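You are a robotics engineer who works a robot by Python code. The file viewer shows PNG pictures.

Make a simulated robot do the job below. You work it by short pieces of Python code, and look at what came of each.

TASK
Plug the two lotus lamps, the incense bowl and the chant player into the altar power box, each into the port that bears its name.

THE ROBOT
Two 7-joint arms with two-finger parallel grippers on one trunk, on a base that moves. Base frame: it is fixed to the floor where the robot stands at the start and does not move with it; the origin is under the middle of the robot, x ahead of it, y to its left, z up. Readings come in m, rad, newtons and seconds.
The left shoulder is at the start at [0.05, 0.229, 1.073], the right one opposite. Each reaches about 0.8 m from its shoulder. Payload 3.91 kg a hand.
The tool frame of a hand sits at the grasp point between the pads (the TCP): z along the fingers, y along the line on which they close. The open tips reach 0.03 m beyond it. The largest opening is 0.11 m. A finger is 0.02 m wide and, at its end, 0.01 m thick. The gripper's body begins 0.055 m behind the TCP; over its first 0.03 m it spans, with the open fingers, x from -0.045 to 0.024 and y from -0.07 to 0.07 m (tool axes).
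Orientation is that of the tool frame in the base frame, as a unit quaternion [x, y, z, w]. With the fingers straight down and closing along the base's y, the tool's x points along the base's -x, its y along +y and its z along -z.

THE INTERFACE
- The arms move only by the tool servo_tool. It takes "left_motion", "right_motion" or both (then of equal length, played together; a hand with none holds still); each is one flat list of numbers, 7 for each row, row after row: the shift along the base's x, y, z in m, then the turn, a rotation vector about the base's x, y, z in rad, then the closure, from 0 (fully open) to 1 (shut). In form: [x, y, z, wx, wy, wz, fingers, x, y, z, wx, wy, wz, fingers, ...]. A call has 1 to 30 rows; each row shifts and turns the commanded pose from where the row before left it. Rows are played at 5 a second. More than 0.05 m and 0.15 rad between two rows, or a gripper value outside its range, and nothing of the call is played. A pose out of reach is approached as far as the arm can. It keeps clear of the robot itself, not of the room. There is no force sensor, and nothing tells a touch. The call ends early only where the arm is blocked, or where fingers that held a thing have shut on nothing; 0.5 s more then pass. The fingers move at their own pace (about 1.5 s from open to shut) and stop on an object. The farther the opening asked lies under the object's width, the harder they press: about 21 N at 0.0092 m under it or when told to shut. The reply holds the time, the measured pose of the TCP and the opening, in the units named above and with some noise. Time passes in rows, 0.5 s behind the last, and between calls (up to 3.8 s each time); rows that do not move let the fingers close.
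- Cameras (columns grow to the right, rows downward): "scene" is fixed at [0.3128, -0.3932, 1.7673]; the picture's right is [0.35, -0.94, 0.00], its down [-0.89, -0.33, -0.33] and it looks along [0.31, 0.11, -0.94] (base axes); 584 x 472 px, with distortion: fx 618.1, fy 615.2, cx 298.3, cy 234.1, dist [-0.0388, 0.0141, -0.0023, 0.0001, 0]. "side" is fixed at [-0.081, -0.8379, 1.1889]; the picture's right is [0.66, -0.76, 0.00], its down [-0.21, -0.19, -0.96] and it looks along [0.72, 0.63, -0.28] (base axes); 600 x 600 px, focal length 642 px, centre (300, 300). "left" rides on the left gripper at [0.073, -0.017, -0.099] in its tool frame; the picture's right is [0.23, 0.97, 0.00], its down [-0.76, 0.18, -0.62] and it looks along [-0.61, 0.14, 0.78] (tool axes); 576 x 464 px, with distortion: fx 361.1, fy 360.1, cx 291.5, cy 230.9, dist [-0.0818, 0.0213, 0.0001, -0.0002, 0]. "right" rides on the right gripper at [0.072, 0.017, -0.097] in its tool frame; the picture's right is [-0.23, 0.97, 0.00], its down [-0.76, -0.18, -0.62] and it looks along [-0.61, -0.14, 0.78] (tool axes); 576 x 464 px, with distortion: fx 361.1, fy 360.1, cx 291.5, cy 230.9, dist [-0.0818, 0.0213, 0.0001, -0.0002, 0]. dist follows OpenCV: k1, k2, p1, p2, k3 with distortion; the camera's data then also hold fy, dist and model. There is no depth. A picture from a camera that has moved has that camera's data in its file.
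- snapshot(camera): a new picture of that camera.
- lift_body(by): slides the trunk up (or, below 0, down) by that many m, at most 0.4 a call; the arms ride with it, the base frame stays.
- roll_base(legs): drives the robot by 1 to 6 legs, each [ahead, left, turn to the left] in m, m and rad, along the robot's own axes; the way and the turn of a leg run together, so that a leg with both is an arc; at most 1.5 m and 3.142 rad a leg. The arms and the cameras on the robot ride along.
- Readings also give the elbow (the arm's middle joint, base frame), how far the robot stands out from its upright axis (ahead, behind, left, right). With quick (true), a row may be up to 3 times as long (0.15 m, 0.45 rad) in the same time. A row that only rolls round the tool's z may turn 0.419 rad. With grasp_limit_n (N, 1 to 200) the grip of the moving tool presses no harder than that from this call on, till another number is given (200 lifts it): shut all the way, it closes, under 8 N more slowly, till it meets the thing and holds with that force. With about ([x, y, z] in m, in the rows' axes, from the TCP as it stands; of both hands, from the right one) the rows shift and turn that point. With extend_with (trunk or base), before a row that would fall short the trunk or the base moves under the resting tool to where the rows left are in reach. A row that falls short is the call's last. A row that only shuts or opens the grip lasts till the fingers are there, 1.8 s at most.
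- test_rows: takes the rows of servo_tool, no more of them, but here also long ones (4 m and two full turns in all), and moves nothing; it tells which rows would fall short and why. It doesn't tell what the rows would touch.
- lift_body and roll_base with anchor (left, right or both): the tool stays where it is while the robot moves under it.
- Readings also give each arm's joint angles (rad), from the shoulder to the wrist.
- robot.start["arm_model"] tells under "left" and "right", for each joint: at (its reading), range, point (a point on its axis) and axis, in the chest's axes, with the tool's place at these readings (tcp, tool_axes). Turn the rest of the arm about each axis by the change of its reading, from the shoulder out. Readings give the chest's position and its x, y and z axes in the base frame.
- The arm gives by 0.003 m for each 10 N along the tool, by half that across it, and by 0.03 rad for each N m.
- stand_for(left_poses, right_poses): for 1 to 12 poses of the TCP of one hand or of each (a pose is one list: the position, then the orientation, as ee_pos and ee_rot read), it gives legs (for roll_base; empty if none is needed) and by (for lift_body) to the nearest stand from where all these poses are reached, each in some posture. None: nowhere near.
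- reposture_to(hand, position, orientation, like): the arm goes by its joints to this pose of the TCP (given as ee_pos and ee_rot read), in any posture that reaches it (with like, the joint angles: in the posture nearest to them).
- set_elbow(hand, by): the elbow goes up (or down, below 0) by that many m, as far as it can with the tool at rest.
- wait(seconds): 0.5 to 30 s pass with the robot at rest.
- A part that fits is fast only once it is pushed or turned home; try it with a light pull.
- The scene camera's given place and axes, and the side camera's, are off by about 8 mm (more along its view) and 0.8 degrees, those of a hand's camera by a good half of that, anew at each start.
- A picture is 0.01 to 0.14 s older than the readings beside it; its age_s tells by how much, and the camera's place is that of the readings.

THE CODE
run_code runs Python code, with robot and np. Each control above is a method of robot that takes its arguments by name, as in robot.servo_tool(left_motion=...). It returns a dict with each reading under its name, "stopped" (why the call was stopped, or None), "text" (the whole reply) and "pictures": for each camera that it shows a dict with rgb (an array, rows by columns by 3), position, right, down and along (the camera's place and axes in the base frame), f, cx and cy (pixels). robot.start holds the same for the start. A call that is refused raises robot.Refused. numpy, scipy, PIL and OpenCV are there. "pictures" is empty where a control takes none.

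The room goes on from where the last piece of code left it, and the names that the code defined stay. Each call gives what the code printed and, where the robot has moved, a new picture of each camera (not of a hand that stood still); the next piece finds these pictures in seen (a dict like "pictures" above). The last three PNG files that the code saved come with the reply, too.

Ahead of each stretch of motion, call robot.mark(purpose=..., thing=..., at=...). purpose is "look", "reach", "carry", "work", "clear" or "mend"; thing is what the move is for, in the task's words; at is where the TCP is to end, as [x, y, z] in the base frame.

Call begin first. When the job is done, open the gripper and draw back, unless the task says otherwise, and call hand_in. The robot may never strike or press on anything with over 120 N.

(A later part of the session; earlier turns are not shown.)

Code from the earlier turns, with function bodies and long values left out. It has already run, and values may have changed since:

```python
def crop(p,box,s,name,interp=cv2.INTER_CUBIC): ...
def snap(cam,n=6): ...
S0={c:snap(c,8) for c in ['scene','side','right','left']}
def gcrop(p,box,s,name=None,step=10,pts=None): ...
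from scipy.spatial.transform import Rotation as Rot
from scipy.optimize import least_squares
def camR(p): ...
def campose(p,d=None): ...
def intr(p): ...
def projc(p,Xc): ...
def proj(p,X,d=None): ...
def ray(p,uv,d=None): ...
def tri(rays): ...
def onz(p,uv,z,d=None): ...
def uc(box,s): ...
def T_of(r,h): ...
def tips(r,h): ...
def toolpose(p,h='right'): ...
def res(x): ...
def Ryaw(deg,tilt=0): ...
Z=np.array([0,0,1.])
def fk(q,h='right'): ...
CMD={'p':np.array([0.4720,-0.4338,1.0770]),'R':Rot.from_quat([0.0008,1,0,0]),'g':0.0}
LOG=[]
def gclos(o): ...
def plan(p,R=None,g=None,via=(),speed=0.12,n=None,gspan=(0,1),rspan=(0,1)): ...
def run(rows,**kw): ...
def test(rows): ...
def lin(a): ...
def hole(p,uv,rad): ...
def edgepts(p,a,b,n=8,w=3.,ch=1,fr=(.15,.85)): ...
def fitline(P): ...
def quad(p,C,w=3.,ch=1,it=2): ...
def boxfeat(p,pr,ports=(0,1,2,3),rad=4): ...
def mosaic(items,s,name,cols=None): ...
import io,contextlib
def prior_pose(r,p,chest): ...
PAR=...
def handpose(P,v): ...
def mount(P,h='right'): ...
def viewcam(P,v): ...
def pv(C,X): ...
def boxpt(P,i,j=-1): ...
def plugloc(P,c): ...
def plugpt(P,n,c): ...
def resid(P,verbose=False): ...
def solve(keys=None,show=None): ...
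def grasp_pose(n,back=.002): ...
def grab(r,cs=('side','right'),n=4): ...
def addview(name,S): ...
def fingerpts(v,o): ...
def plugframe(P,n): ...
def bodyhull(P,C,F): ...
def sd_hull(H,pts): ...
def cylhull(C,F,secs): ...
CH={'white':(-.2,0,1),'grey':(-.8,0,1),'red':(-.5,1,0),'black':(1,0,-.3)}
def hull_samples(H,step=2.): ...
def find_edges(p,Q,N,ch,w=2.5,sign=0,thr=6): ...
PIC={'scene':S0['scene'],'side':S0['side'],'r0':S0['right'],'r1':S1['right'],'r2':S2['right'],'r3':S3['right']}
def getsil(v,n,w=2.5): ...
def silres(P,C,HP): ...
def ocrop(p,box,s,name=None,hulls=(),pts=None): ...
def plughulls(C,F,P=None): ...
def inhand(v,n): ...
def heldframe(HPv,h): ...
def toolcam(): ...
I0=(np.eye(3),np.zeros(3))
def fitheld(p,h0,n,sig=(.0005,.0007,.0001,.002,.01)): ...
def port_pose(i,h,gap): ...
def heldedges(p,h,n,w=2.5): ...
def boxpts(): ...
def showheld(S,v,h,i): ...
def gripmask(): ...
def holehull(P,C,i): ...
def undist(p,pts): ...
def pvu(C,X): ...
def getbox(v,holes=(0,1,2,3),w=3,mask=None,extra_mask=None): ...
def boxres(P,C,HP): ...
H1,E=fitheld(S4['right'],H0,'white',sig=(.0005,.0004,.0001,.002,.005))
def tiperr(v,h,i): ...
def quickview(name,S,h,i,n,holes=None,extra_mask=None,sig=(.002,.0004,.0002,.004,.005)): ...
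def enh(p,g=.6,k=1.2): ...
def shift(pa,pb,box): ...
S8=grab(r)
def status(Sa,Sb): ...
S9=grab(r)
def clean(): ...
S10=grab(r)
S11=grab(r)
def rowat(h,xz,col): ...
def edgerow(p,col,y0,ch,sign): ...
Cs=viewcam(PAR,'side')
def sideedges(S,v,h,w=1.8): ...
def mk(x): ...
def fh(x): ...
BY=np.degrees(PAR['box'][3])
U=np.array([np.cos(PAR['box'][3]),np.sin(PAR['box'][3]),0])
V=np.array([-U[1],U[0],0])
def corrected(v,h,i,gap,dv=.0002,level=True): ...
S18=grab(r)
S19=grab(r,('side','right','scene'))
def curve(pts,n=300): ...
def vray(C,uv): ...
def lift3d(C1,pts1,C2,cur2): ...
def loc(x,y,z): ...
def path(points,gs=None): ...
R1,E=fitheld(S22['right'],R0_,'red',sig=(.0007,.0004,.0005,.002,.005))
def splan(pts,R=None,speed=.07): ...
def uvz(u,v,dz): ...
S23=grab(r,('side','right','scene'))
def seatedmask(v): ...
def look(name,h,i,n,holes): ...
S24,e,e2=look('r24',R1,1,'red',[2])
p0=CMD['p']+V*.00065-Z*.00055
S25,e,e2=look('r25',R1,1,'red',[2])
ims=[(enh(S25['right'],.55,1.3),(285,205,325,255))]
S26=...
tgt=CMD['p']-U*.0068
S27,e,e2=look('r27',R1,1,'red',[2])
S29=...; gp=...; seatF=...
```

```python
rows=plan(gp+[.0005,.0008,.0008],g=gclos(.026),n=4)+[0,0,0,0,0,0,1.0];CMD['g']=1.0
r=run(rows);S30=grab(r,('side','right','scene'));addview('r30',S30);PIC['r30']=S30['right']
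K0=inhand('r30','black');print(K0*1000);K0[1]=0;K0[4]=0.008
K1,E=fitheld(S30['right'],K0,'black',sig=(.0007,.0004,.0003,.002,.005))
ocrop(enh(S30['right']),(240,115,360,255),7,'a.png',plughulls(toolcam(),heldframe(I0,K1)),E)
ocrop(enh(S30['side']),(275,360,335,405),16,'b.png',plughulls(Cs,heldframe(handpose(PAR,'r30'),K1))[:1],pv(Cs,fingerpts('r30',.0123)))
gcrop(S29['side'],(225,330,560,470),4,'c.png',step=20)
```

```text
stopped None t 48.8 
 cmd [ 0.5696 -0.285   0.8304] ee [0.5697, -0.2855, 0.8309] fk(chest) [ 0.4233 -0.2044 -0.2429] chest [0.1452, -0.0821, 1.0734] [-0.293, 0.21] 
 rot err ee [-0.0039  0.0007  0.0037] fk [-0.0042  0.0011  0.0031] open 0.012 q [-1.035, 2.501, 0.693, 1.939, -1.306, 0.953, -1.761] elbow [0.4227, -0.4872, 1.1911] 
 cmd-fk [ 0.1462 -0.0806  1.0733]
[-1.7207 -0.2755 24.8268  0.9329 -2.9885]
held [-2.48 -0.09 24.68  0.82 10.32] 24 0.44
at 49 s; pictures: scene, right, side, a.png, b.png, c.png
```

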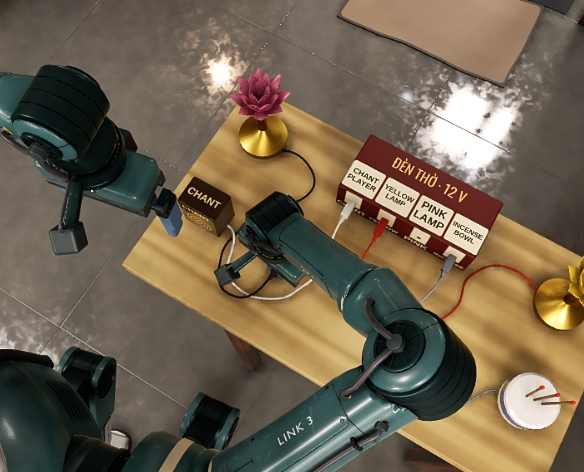

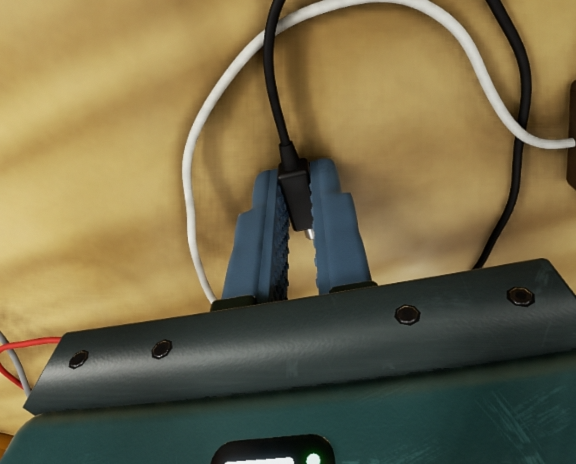

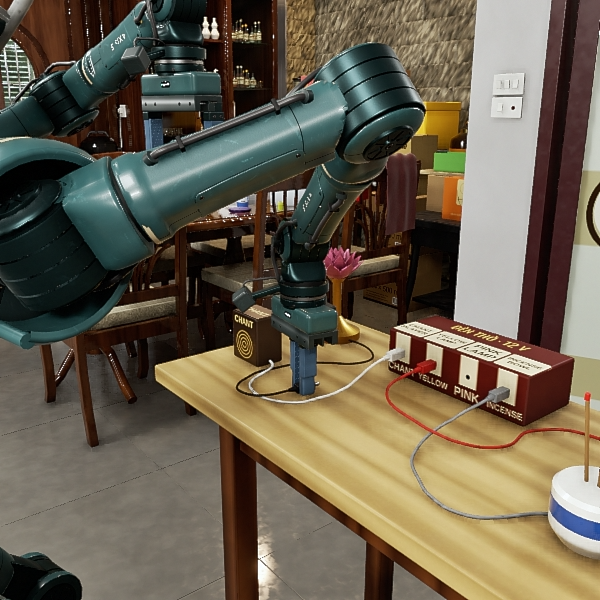

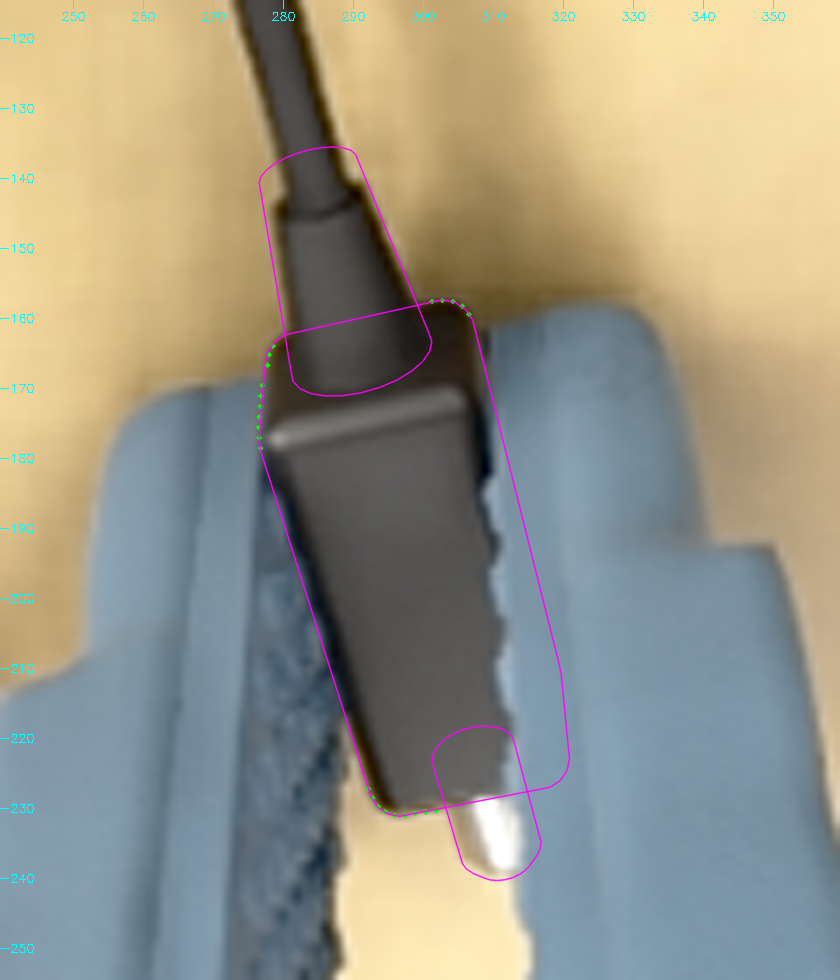

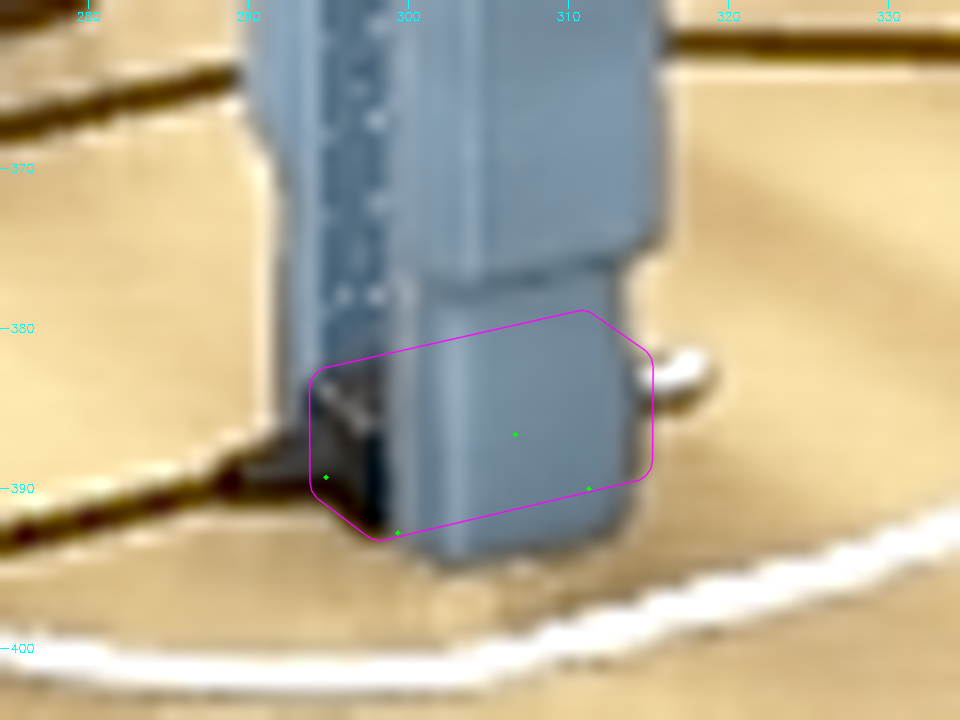

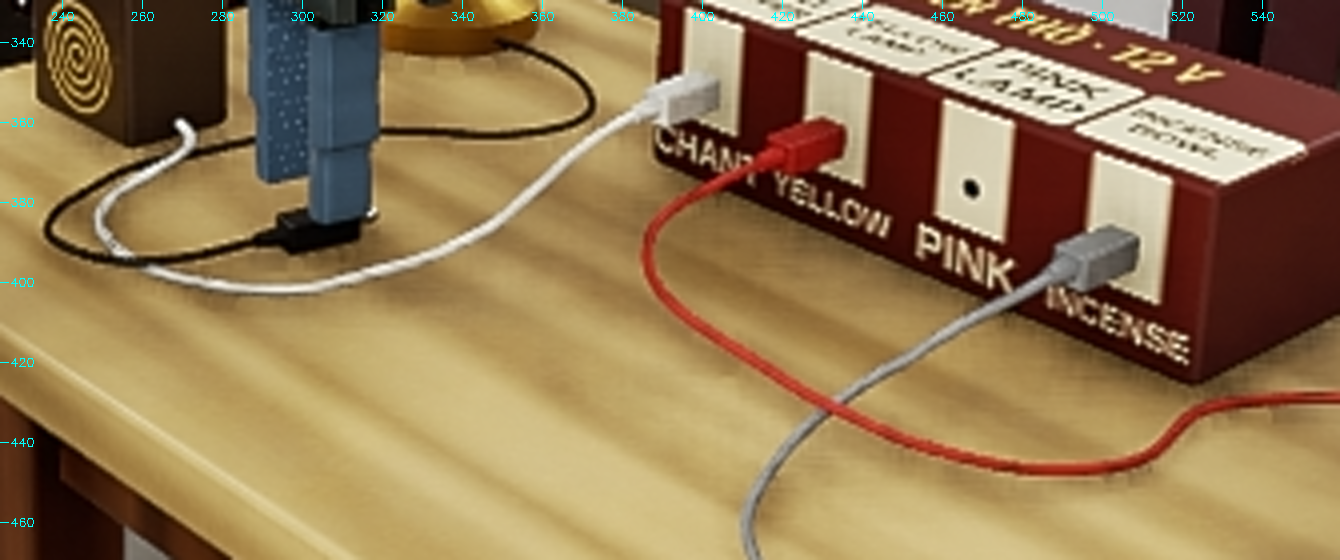

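```python
pp,Rp=port_pose(2,K1,.004);pp=pp+V*.0004-Z*.0003
robot.mark(purpose="carry",thing="pink lotus lamp's plug",at=[float(v) for v in pp])
print(CMD['p']@U,CMD['p']@V,pp@U,pp@V)
rows,Pn=splan([uvz(.617,-.181,.02),uvz(.635,-.22,.043),uvz(.672,-.295,.055)],Ryaw(-16),speed=.065)
r=run(rows);S31=grab(r,('side','right','scene'))
def others(S):
    print('lamp',shift(S0['scene'],S['scene'],(234,66,292,145)),'player',shift(S0['scene'],S['scene'],(176,174,226,225)),'bowl',shift(S0['side'],S['side'],(552,465,596,560)),'ylamp',shift(S0['scene'],S['scene'],(540,262,580,335)),'box',shift(S0['side'],S['side'],(540,352,578,415)))
others(S31)
gcrop(S31['side'],(225,300,525,450),4,'a.png',step=20);gcrop(S31['scene'],(170,100,420,330),4,'b.png',step=20)
mosaic([(enh(S['right'],.6,1.2),(265,125,325,255)) for S in(S30,S31)],7,'c.png')
```

```text
0.6123757615502093 -0.17498071852240207 0.7307177759979337 -0.3458896790009121
stopped None t 51.6 
 cmd [ 0.606  -0.414   0.8846] ee [0.6056, -0.4139, 0.8845] fk(chest) [ 0.4596 -0.3325 -0.1887] chest [0.1453, -0.0821, 1.0734] [-0.293, 0.21] 
 rot err ee [-0.0059  0.0008  0.0003] fk [-0.0042  0.0004 -0.    ] open 0.012 q [-0.89, 2.232, 0.634, 1.747, -1.216, 1.168, -2.29] elbow [0.3625, -0.5496, 1.187] 
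 cmd-fk [ 0.1464 -0.0814  1.0732]
lamp [-0.06 -0.06] player [0.02 0.01] bowl [0.01 0.01] ylamp [0.02 0.04] box [0.   0.04]
at 52 s; pictures: scene, right, side, a.png, b.png, c.png
```

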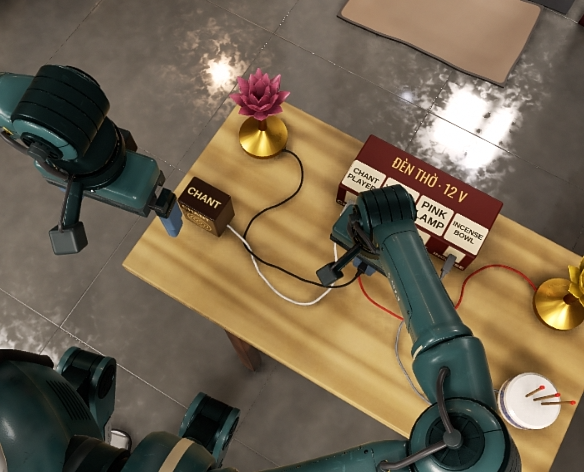

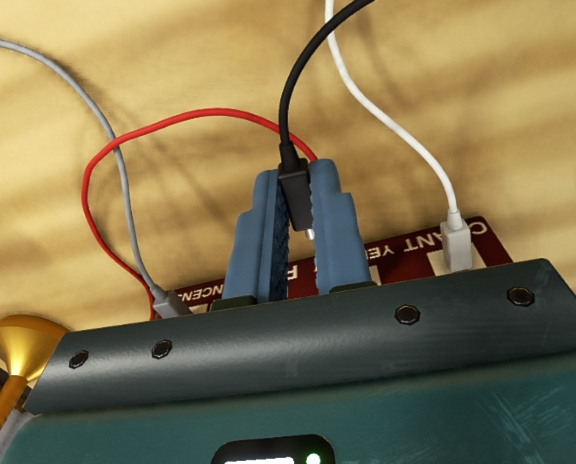

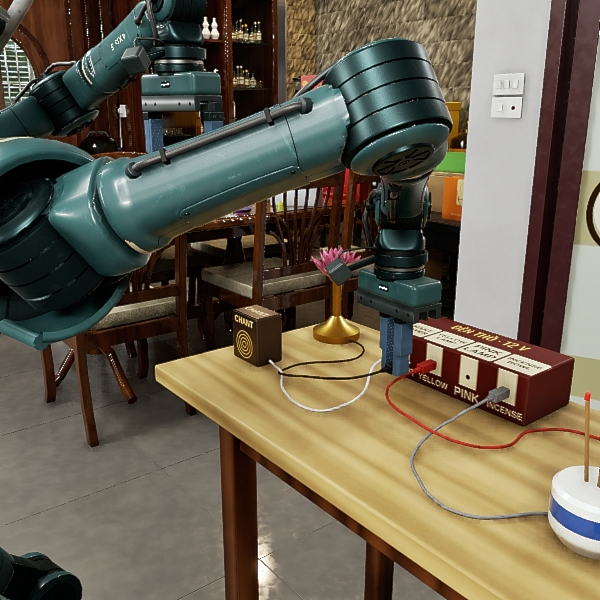

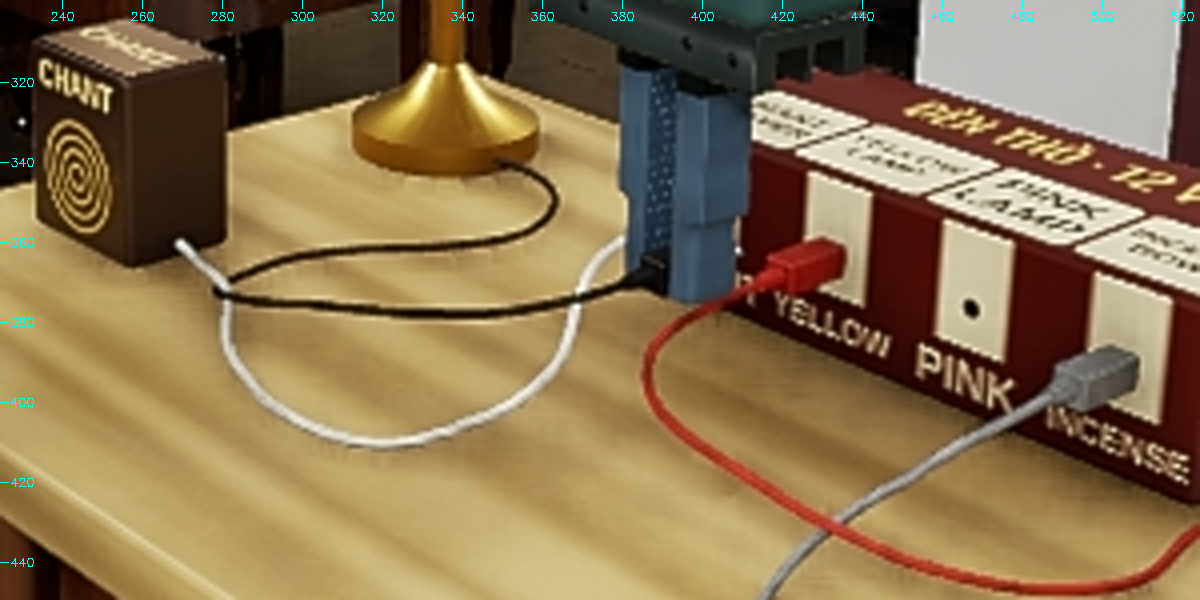

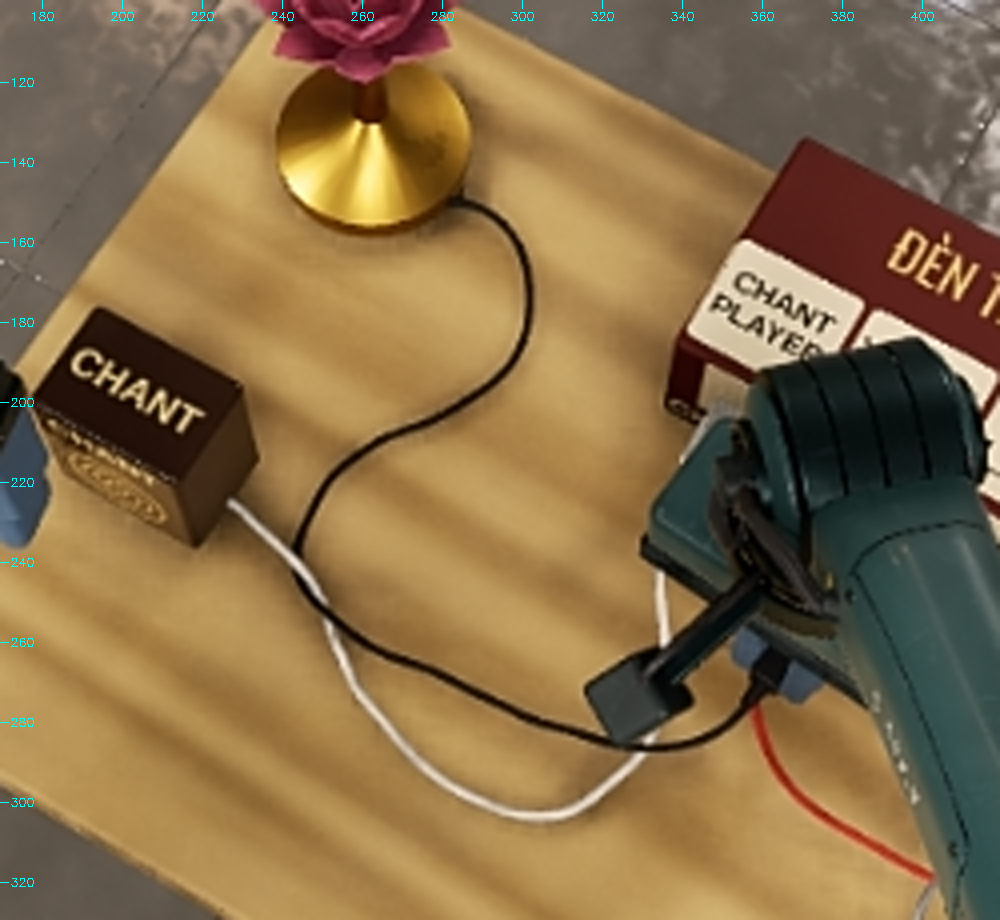

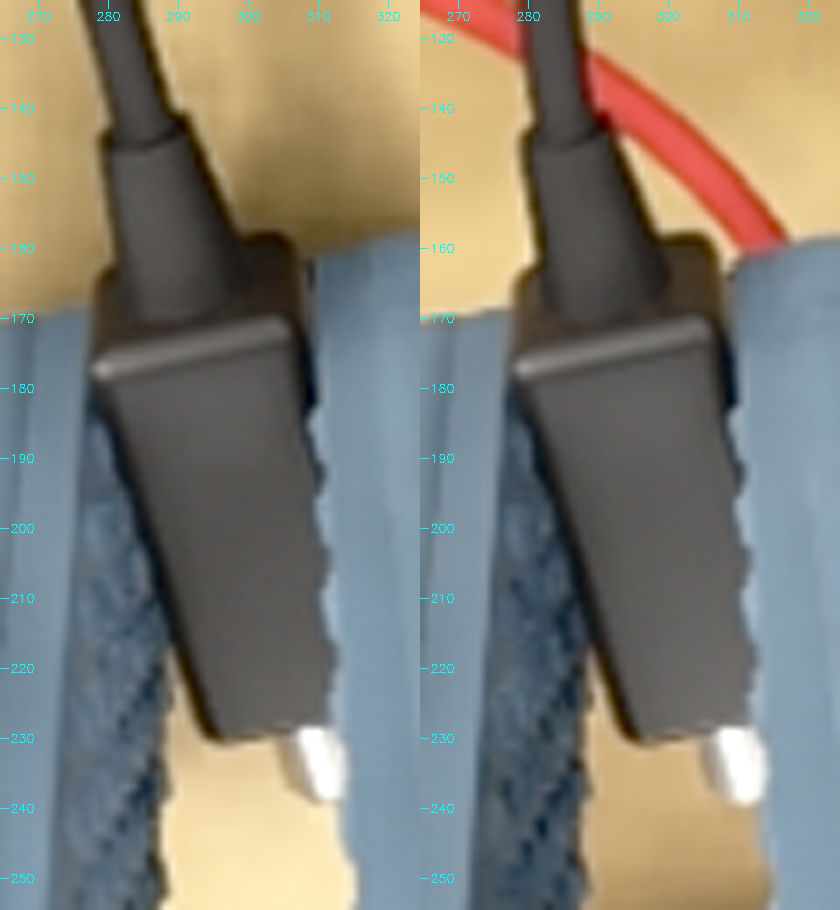

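```python
rows,Pn=splan([uvz(.697,-.332,.047),uvz(.714,-.344,.0365),pp],Rot.from_rotvec(U*.003)*Ryaw(BY),speed=.045)
r=run(rows)
S32,e,e2=look('r32',K1,2,'black',[2]);S32['scene']=snap('scene',3);others(S32);status(S31,S32)
ocrop(enh(S32['right'],.6,1.2),(265,125,325,255),8,'a.png',plughulls(toolcam(),heldframe(I0,K1))[:2]+[holehull(PAR,viewcam(PAR,'r32'),2)])
```

```text
stopped None t 53.9 
 cmd [ 0.6543 -0.4748  0.8633] ee [0.6551, -0.4744, 0.8626] fk(chest) [ 0.5079 -0.3944 -0.211 ] chest [0.1452, -0.082, 1.0739] [-0.293, 0.21] 
 rot err ee [-0.0008  0.0024  0.0014] fk [-0.001   0.0031 -0.0004] open 0.012 q [-1.058, 2.251, 0.684, 1.424, -1.157, 1.178, -2.649] elbow [0.3815, -0.5399, 1.1609] 
 cmd-fk [ 0.1464 -0.0804  1.0743]
view corr [ 0.16 -0.63  0.47  1.01 -0.76  1.02] rms 0.48 56
actual-cmd uvz [ 0.1  -0.82 -0.13]
held [-2.44 -0.09 24.68  0.95  8.78] 24 0.47
tip-hole (u,v,z) mm [-3.96 -0.04 -0.49] axis dev (v,z) 0.0118 -0.0023
tip-hole (u,v,z) mm [-4.   -0.07 -0.5 ] axis dev (v,z) 0.0103 -0.0025
chest tilt 0.0
lamp [-0.02 -0.05] player [0.02 0.01] bowl [0.02 0.01] ylamp [-0.01  0.03] box [0.   0.04]
plug shift px [array([-0.21,  0.33]), array([-0.07, -0.09])]
box shift px [0.05 0.02]
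at 54 s; pictures: scene, right, side, b.png, c.png, a.png
```

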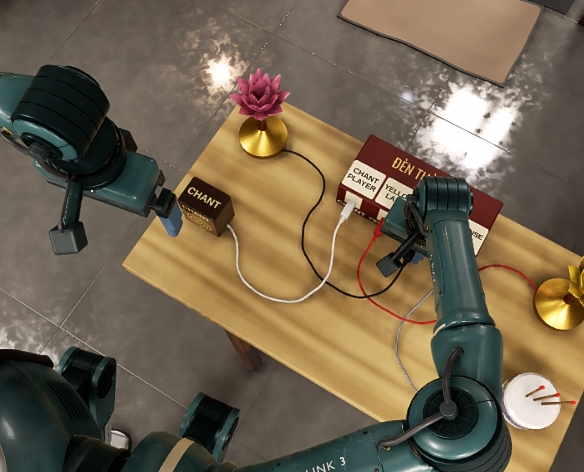

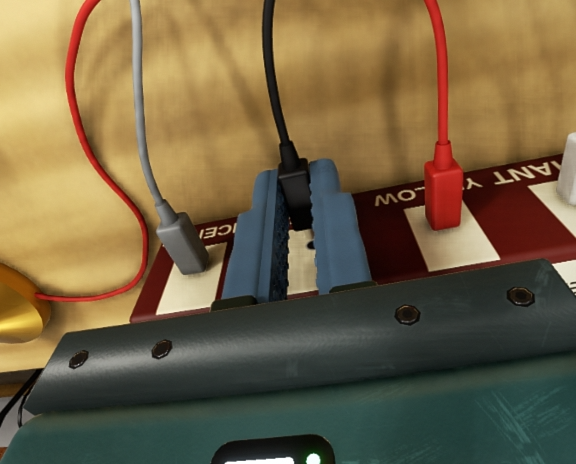

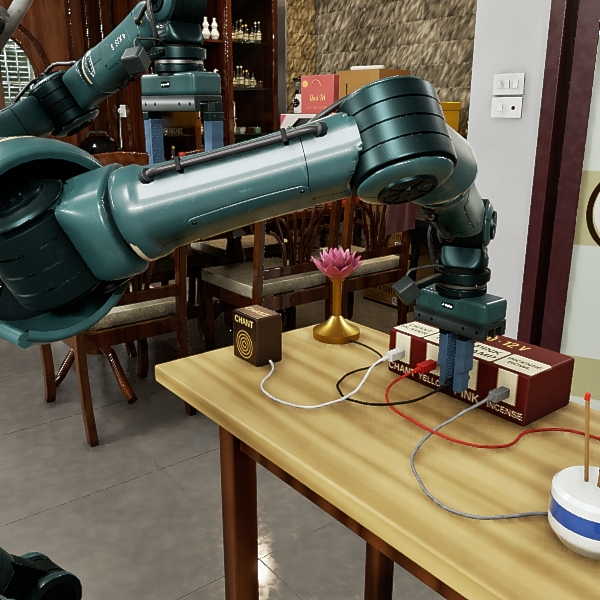

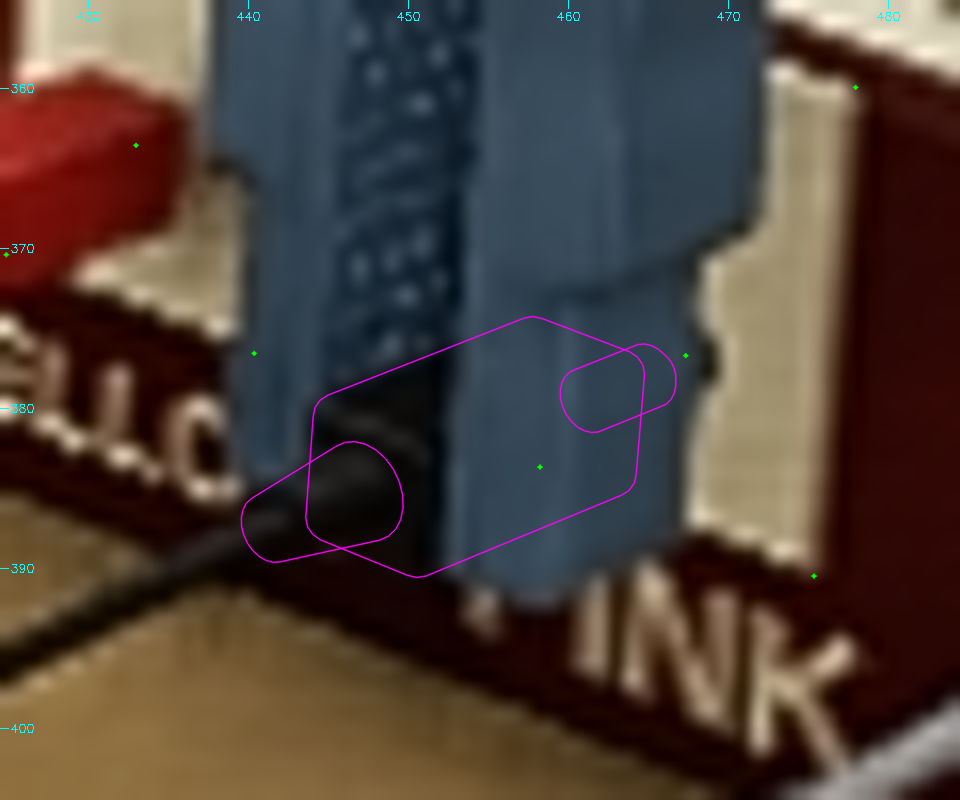

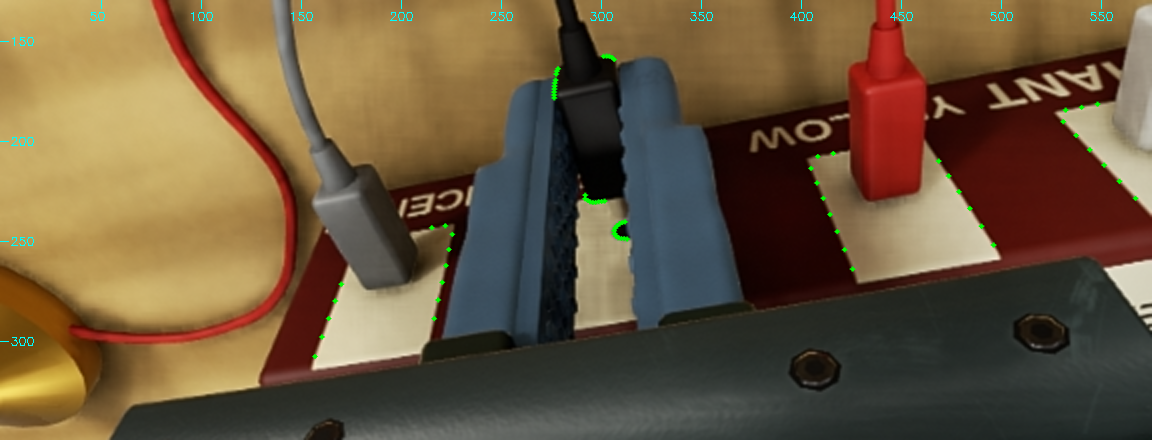

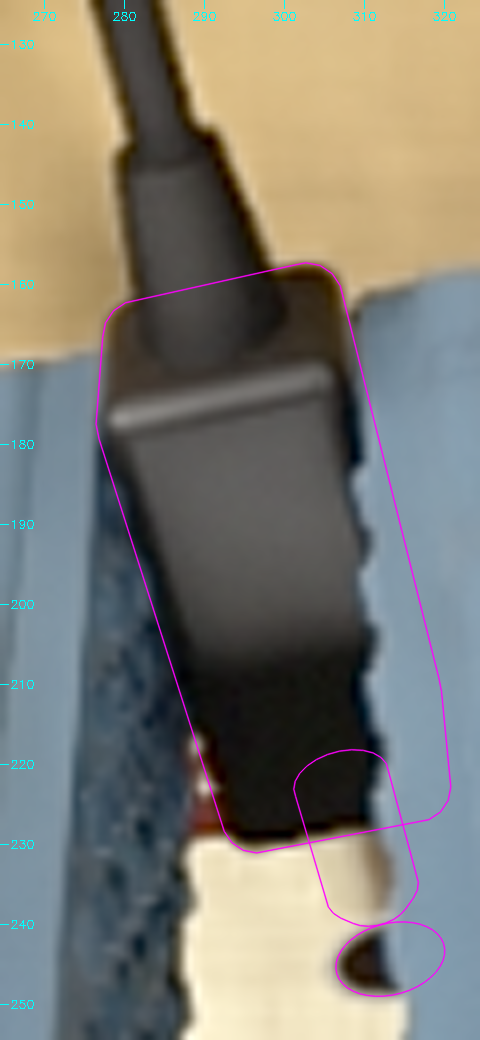

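```python
p0=CMD['p']+V*.0002+Z*.0003
robot.mark(purpose="work",thing="pink lotus lamp's plug into the PINK port",at=[float(v) for v in p0+U*.0135])
run(path([p0+U*.001,p0+U*.0032,p0+U*.006,p0+U*.0085,p0+U*.010]))
S33,e,e2=look('r33',K1,2,'black',[]);status(S32,S33);ims=[(enh(S33['right'],.55,1.3),(285,205,325,255))]
if min(e[0],e2[0])>.0025:
    lag=(CMD['p']-handpose(PAR,'r33')[1])@U
    run(plan(CMD['p']+U*(.0094-e[0]+.0062-lag),n=5))
    S34,e,e2=look('r34',K1,2,'black',[]);status(S32,S34);ims.append((enh(S34['right'],.55,1.3),(285,205,325,255)))
clean();mosaic(ims,15,'c.png')
```

```text
stopped None t 55.1 
 cmd [ 0.6642 -0.4765  0.8636] ee [0.6626, -0.477, 0.864] fk(chest) [ 0.5167 -0.3957 -0.2097] chest [0.1448, -0.0811, 1.0739] [-0.293, 0.21] 
 rot err ee [-0.0002  0.0083 -0.0006] fk [-0.0001  0.0069 -0.0004] open 0.012 q [-1.08, 2.276, 0.696, 1.372, -1.134, 1.189, -2.676] elbow [0.3871, -0.5363, 1.1611] 
 cmd-fk [ 0.1475 -0.0808  1.0733]
view corr [-0.47  0.19 -0.17  0.83 -0.22  1.94] rms 0.43 60
actual-cmd uvz [-2.17 -0.66  0.4 ]
held [-2.44 -0.06 24.68  1.03  8.74] 24 0.36
tip-hole (u,v,z) mm [3.63 0.3  0.19] axis dev (v,z) 0.0112 -0.008
tip-hole (u,v,z) mm [3.59 0.29 0.19] axis dev (v,z) 0.0096 -0.0082
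chest tilt 0.0006
plug shift px [array([ 0.03, -0.1 ]), array([ 0.07, -0.03])]
box shift px [0.05 0.03]
stopped None t 56.3 
 cmd [ 0.6738 -0.4783  0.8636] ee [0.6689, -0.4772, 0.8634] fk(chest) [ 0.5228 -0.3966 -0.2105] chest [0.1455, -0.0808, 1.0738] [-0.293, 0.21] 
 rot err ee [ 0.0025  0.0161 -0.0006] fk [ 0.0007  0.0184 -0.0008] open 0.012 q [-1.103, 2.299, 0.705, 1.325, -1.112, 1.203, -2.7] elbow [0.3966, -0.5331, 1.1594] 
 cmd-fk [ 0.151  -0.0816  1.0741]
view corr [-0.59 -0.25  0.64  0.18 -2.58  2.02] rms 0.42 57
actual-cmd uvz [-5.82 -0.64  0.45]
held [-2.53 -0.07 24.68  0.75  9.58] 19 0.28
tip-hole (u,v,z) mm [9.6  0.31 0.05] axis dev (v,z) 0.0109 -0.0152
tip-hole (u,v,z) mm [9.64 0.32 0.05] axis dev (v,z) 0.0102 -0.0151
chest tilt 0.0014
plug shift px [array([ 0.07, -0.12]), array([ 0.03, -0.06])]
box shift px [0.06 0.03]
at 56 s; pictures: scene, right, side, c.png
```

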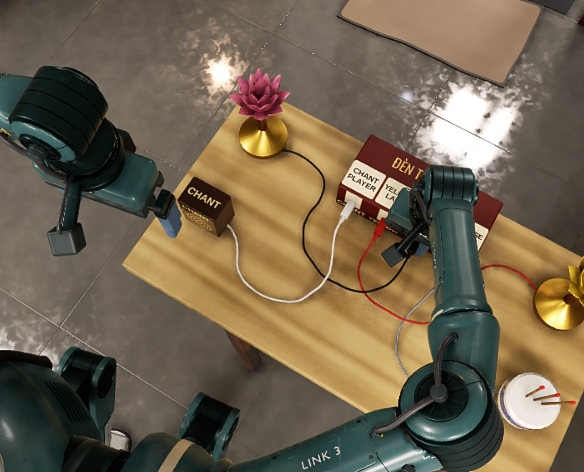

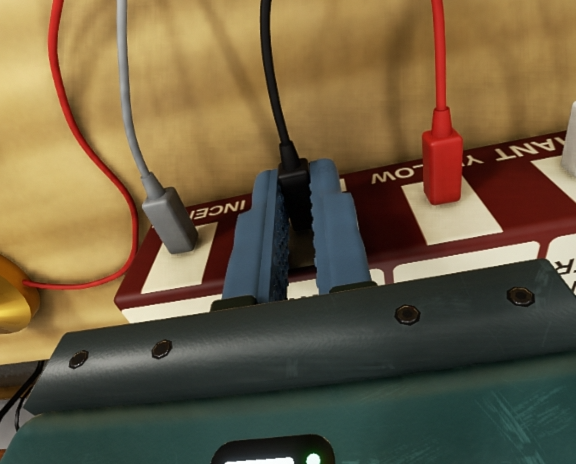

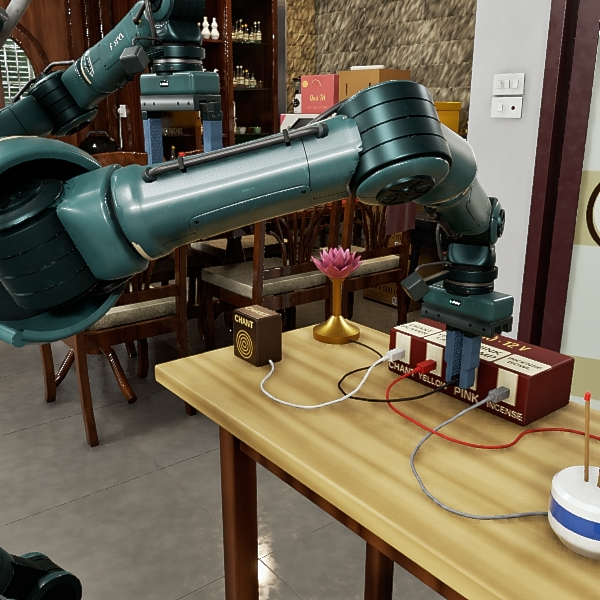

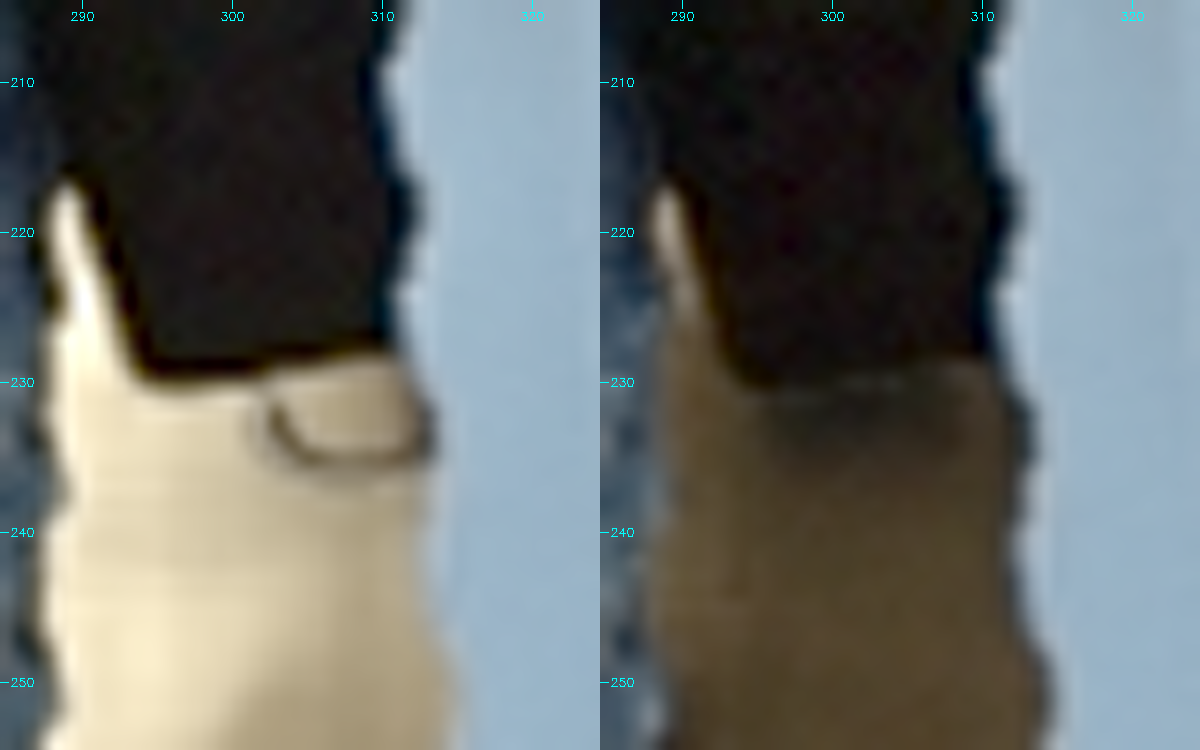

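```python
tgt=CMD['p']-U*.007
robot.mark(purpose="work",thing="pink lotus lamp's plug, light pull to check",at=[float(v) for v in tgt])
run(plan(tgt,n=4));S35,e,e2=look('r35',K1,2,'black',[]);status(S32,S35);clean()
if e[0]>.0091:
    DONE=[0,1,2,3]
    end=CMD['p']+Z*.13-U*.10
    robot.mark(purpose="clear",thing="pink lotus lamp's plug",at=[float(v) for v in end])
    CMD['g']=gclos(.03)
    r=run([0,0,0,0,0,0,CMD['g']]+plan(end,g=0.0,via=[CMD['p']+Z*.09],n=11,gspan=(.35,1)))
    S36=grab(r,('side','right','scene'),6);addview('r36',S36);PIC['r36']=S36['right'];others(S36)
    ocrop(S36['side'],(375,330,525,420),8,'a.png',[bodyhull(PAR,Cs,seatF(i)) for i in DONE])
    ocrop(S36['right'],(180,150,460,310),5,'b.png',[bodyhull(PAR,viewcam(PAR,'r36'),seatF(i)) for i in DONE])
```

```text
stopped None t 57.4 
 cmd [ 0.6669 -0.477   0.8636] ee [0.6686, -0.4771, 0.8631] fk(chest) [ 0.5212 -0.3961 -0.2099] chest [0.1474, -0.0809, 1.0746] [-0.293, 0.21] 
 rot err ee [-0.0028  0.0025 -0.0006] fk [-0.0014  0.004   0.0002] open 0.012 q [-1.089, 2.288, 0.698, 1.351, -1.126, 1.187, -2.686] elbow [0.3922, -0.534, 1.1592] 
 cmd-fk [ 0.1458 -0.0809  1.0735]
view corr [-0.03 -0.53  0.17  0.98 -1.08  1.48] rms 0.36 56
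actual-cmd uvz [ 0.86 -0.62  0.2 ]
held [-2.52 -0.09 24.68  0.71  9.33] 19 0.33
tip-hole (u,v,z) mm [9.61 0.32 0.14] axis dev (v,z) 0.0111 -0.0022
tip-hole (u,v,z) mm [9.64 0.3  0.15] axis dev (v,z) 0.0101 -0.0021
chest tilt 0.0
plug shift px [array([ 0.03, -0.1 ]), array([-0.04, -0.02])]
box shift px [0.05 0.02]
stopped None t 60.7 
 cmd [ 0.5687 -0.4585  0.9936] ee [0.5689, -0.4589, 0.9933] fk(chest) [ 0.4226 -0.3776 -0.0799] chest [0.1473, -0.0809, 1.0748] [-0.293, 0.21] 
 rot err ee [-0.0049  0.0007 -0.0006] fk [-0.0055  0.0004 -0.    ] open 0.11 q [-0.583, 2.049, 0.663, 1.777, -1.182, 1.515, -2.478] elbow [0.2919, -0.5806, 1.1937] 
 cmd-fk [ 0.1461 -0.0809  1.0735]
lamp [-0.04 -0.06] player [0.02 0.01] bowl [0.01 0.01] ylamp [0.03 0.05] box [-0.01  0.04]
at 61 s; pictures: scene, right, side, a.png, b.png
```

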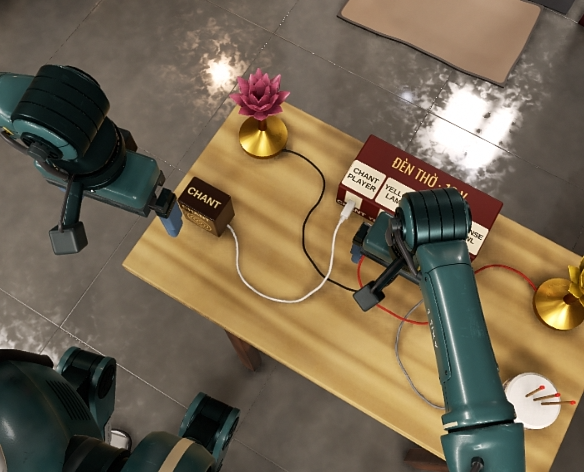

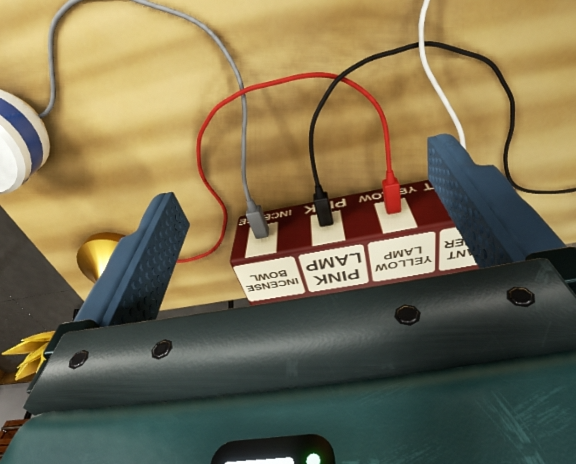

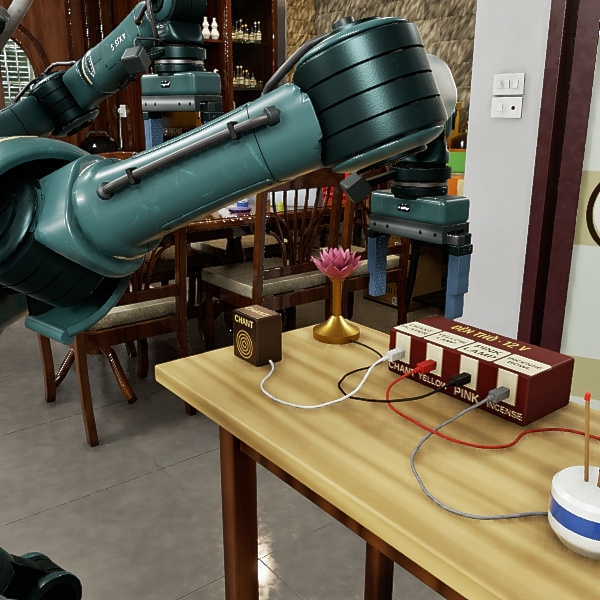

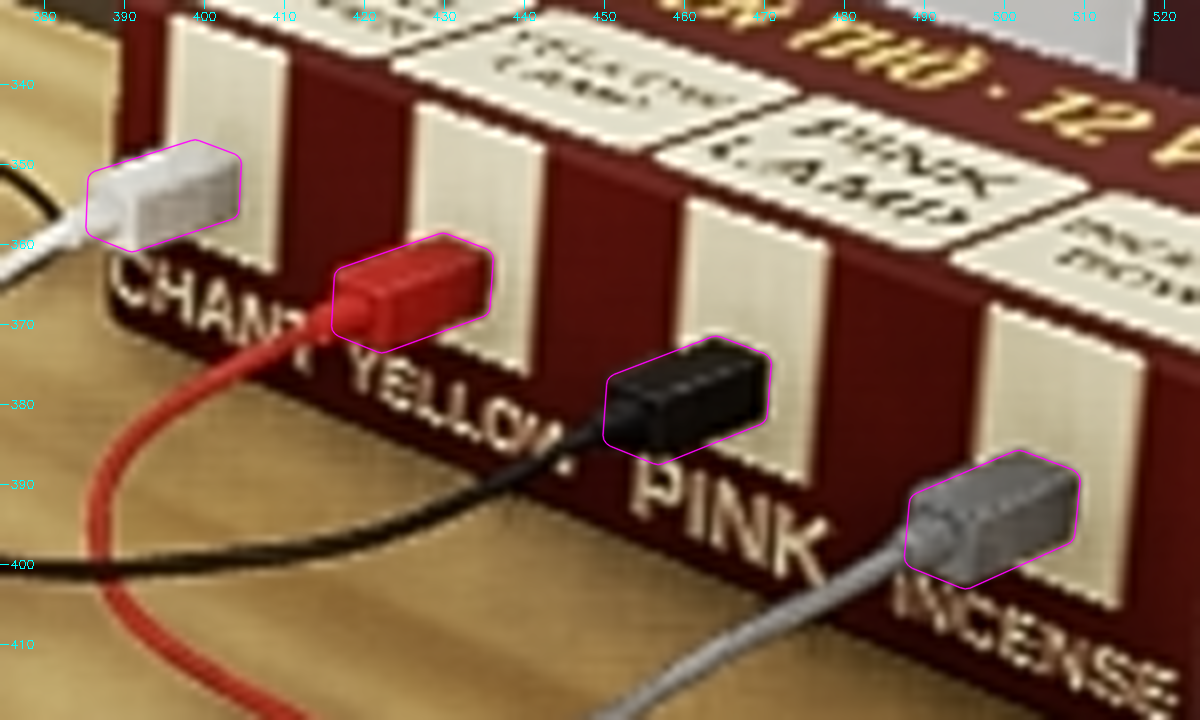

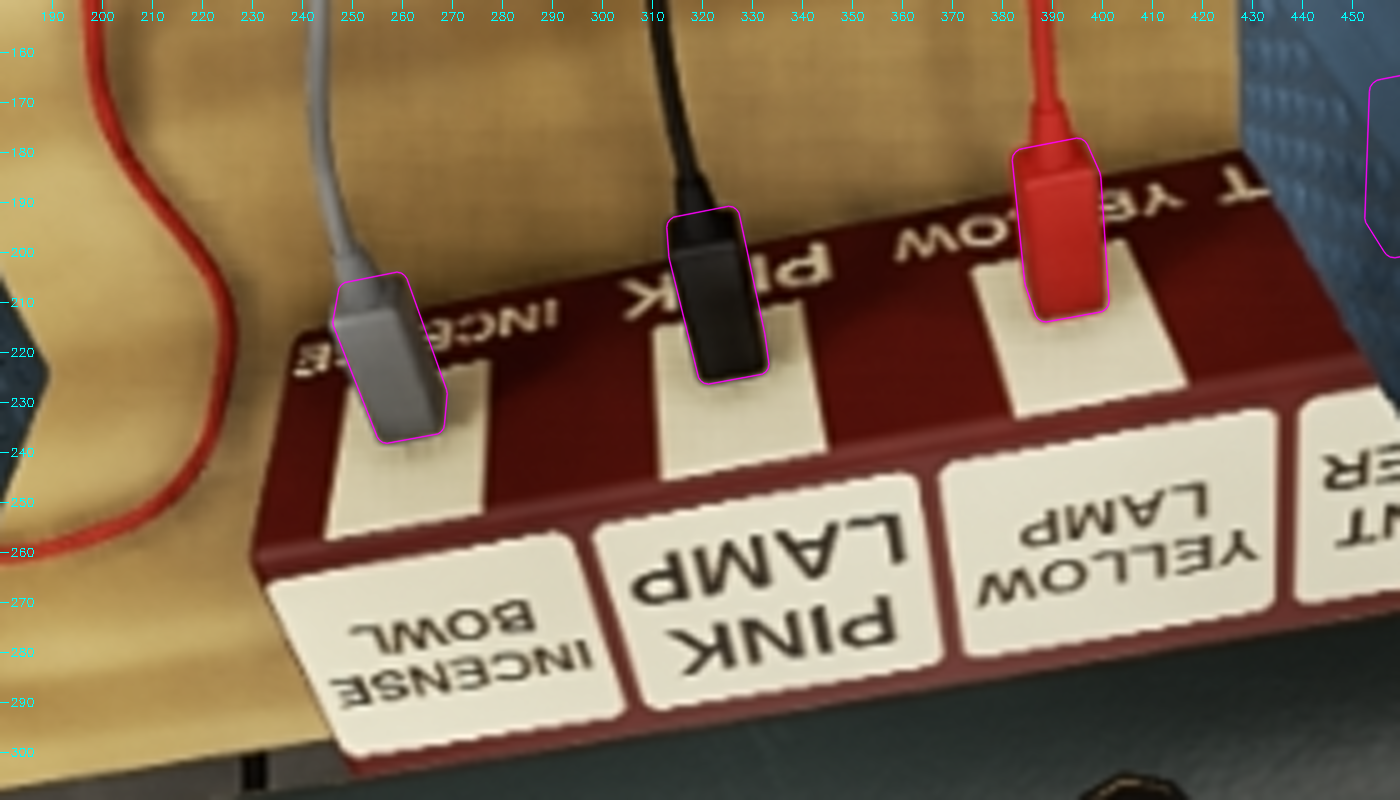

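```python
for v,i,n in(('r27',0,'white'),('r24',0,'white'),('r35',1,'red'),('r32',1,'red'),('r35',3,'grey'),('r27',3,'grey')):
    C=viewcam(PAR,v);F=seatF(i);Q,N=hull_samples(bodyhull(PAR,C,F),1.5)
    m=sd_hull(cylhull(C,F,[(-.0145,.0045),(-.03,.003)]),Q)>1.5
    E=find_edges(PIC[v],Q[m],N[m],CH[n],3,sign=-1 if n!='red' else 1,thr=8)
    s=least_squares(lambda x:np.r_[sd_hull(bodyhull(PAR,C,(F[0],F[1]-U*x[0]+V*x[1])),E)/.4],[0,0],x_scale=.001,loss='soft_l1')
    print(v,n,'stands out by mm',(s.x[0]*1000).round(2),len(E))
print('since release, px:',[shift(S29['side'],S36['side'],bx) for bx in[(386,345,407,363),(414,356,438,375),(486,384,512,405)]])
```

```text
r27 white stands out by mm 0.4 107
r24 white stands out by mm 0.39 103
r35 red stands out by mm -0.04 108
r32 red stands out by mm 0.01 98
r35 grey stands out by mm -0.53 53
r27 grey stands out by mm -0.35 68
since release, px: [array([-0.  , -0.01]), array([-0.03, -0.02]), array([0.02, 0.01])]
at 61 s; pictures: none, as the robot has not moved
```

```python
print([(l[1]['clock'],l[1]['chest axes'][0][2]) for l in LOG])
sv=DONE;DONE=[]
for nm,S in(('q8',S8),('q9',S9),('q10',S10)):
    with contextlib.redirect_stdout(io.StringIO()):
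        e,h2,e2=quickview(nm,S,H1,0,'white',holes=[1,2],sig=(.002,.0004,.00002,.002,.005))
    print(nm,(e*1000).round(2),(e2*1000).round(2))
DONE=sv;clean()
print('side shift of plug rear, press->pull',shift(S9['side'],S10['side'],(381,348,394,362)),shift(S8['side'],S10['side'],(381,348,394,362)),'pull->released',shift(S10['side'],S11['side'],(380,354,388,361)))
print('grey',shift(S18['side'],S19['side'],(484,388,498,403)),'red',shift(S26['side'],S27['side'],(411,360,426,375)))
def joint(i,n,views):
    F0=seatF(i);mouth=boxpt(PAR,i)
    def Fx(x):
        R=F0[0]@Rot.from_rotvec([x[4],x[1],x[2]]).as_matrix();return R,mouth+V*x[3]-R[:,0]*(x[0]+PAR['dim'][0]/2)
    ED=[]
    for v,p in views:
        C=viewcam(PAR,v);Q,N=hull_samples(bodyhull(PAR,C,F0),1.5)
        m=sd_hull(cylhull(C,F0,[(-.0145,.0045),(-.03,.003)]),Q)>1.5
        E=find_edges(p,Q[m],N[m],(.3,.59,.11),2,sign=0,thr=7);ED.append((C,E))
    s=least_squares(lambda x:np.concatenate([(sd_hull(bodyhull(PAR,C,Fx(x)),E)-x[5]*1000)/.35 for C,E in ED]+[x[1:]/np.array([.02,.02,.0005,.02,.0005])]),np.zeros(6),x_scale=.001,loss='soft_l1')
    print(n,'out,pitch,yaw,v,roll,bias',(s.x*1000).round(2),'+-',(np.sqrt(np.diag(np.linalg.inv(s.jac.T@s.jac)))*1000).round(2))
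joint(0,'white',[('r24',PIC['r24']),('r27',PIC['r27']),('side',S36['side']),('scene',S29['scene'])])
joint(1,'red',[('r32',PIC['r32']),('r35',PIC['r35']),('side',S36['side']),('scene',S29['scene'])])
joint(3,'grey',[('r32',PIC['r32']),('r35',PIC['r35']),('side',S36['side']),('scene',S29['scene'])])
mosaic([(enh(S27['right'],.8,1.1),(395,95,495,255)),(enh(S35['right'],.8,1.1),(395,95,495,255))],7,'a.png')
```

```text
[(4.4, 0.0), (5.9, 0.0), (7.5, 0.0), (9.8, 0.0), (11.1, 0.0003), (11.9, 0.0004), (13.1, 0.0011), (14.0, 0.0016), (15.3, -0.0003), (17.1, 0.0), (19.2, 0.0), (21.0, 0.0), (23.4, 0.0), (24.5, -0.0003), (25.0, 0.0), (26.1, 0.0005), (27.4, 0.0015), (28.3, 0.0001), (30.1, 0.0), (31.8, -0.0001), (34.6, -0.0001), (38.7, 0.0), (39.3, -0.0001), (40.6, 0.0005), (41.8, 0.0015), (42.8, -0.0001), (44.6, 0.0001), (47.1, 0.0), (48.8, 0.0), (51.6, 0.0), (53.9, 0.0), (55.1, 0.0006), (56.3, 0.0014), (57.4, 0.0), (60.7, 0.0)]
q8 [ 9.49  0.27 -0.37] [ 9.62  0.27 -0.37]
q9 [ 9.59  0.27 -0.48] [ 9.88  0.2  -0.48]
q10 [ 9.36  0.35 -0.17] [ 9.49  0.37 -0.16]
side shift of plug rear, press->pull [-0.02  0.27] [-0.01  0.04] pull->released [ 0.25 -0.1 ]
grey [0.06 0.43] red [0.01 0.16]
white out,pitch,yaw,v,roll,bias [ 0.32 -5.55  3.23 -0.02 -0.52  0.1 ] +- [0.07 6.33 2.35 0.03 6.53 0.04]
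red out,pitch,yaw,v,roll,bias [ -0.15 -10.46  -2.27   0.04  -2.21   0.07] +- [0.06 6.55 2.39 0.03 5.86 0.04]
grey out,pitch,yaw,v,roll,bias [-0.12 25.75  1.7   0.03 15.73  0.12] +- [0.05 4.33 3.04 0.04 9.04 0.03]
at 61 s; pictures: a.png
```

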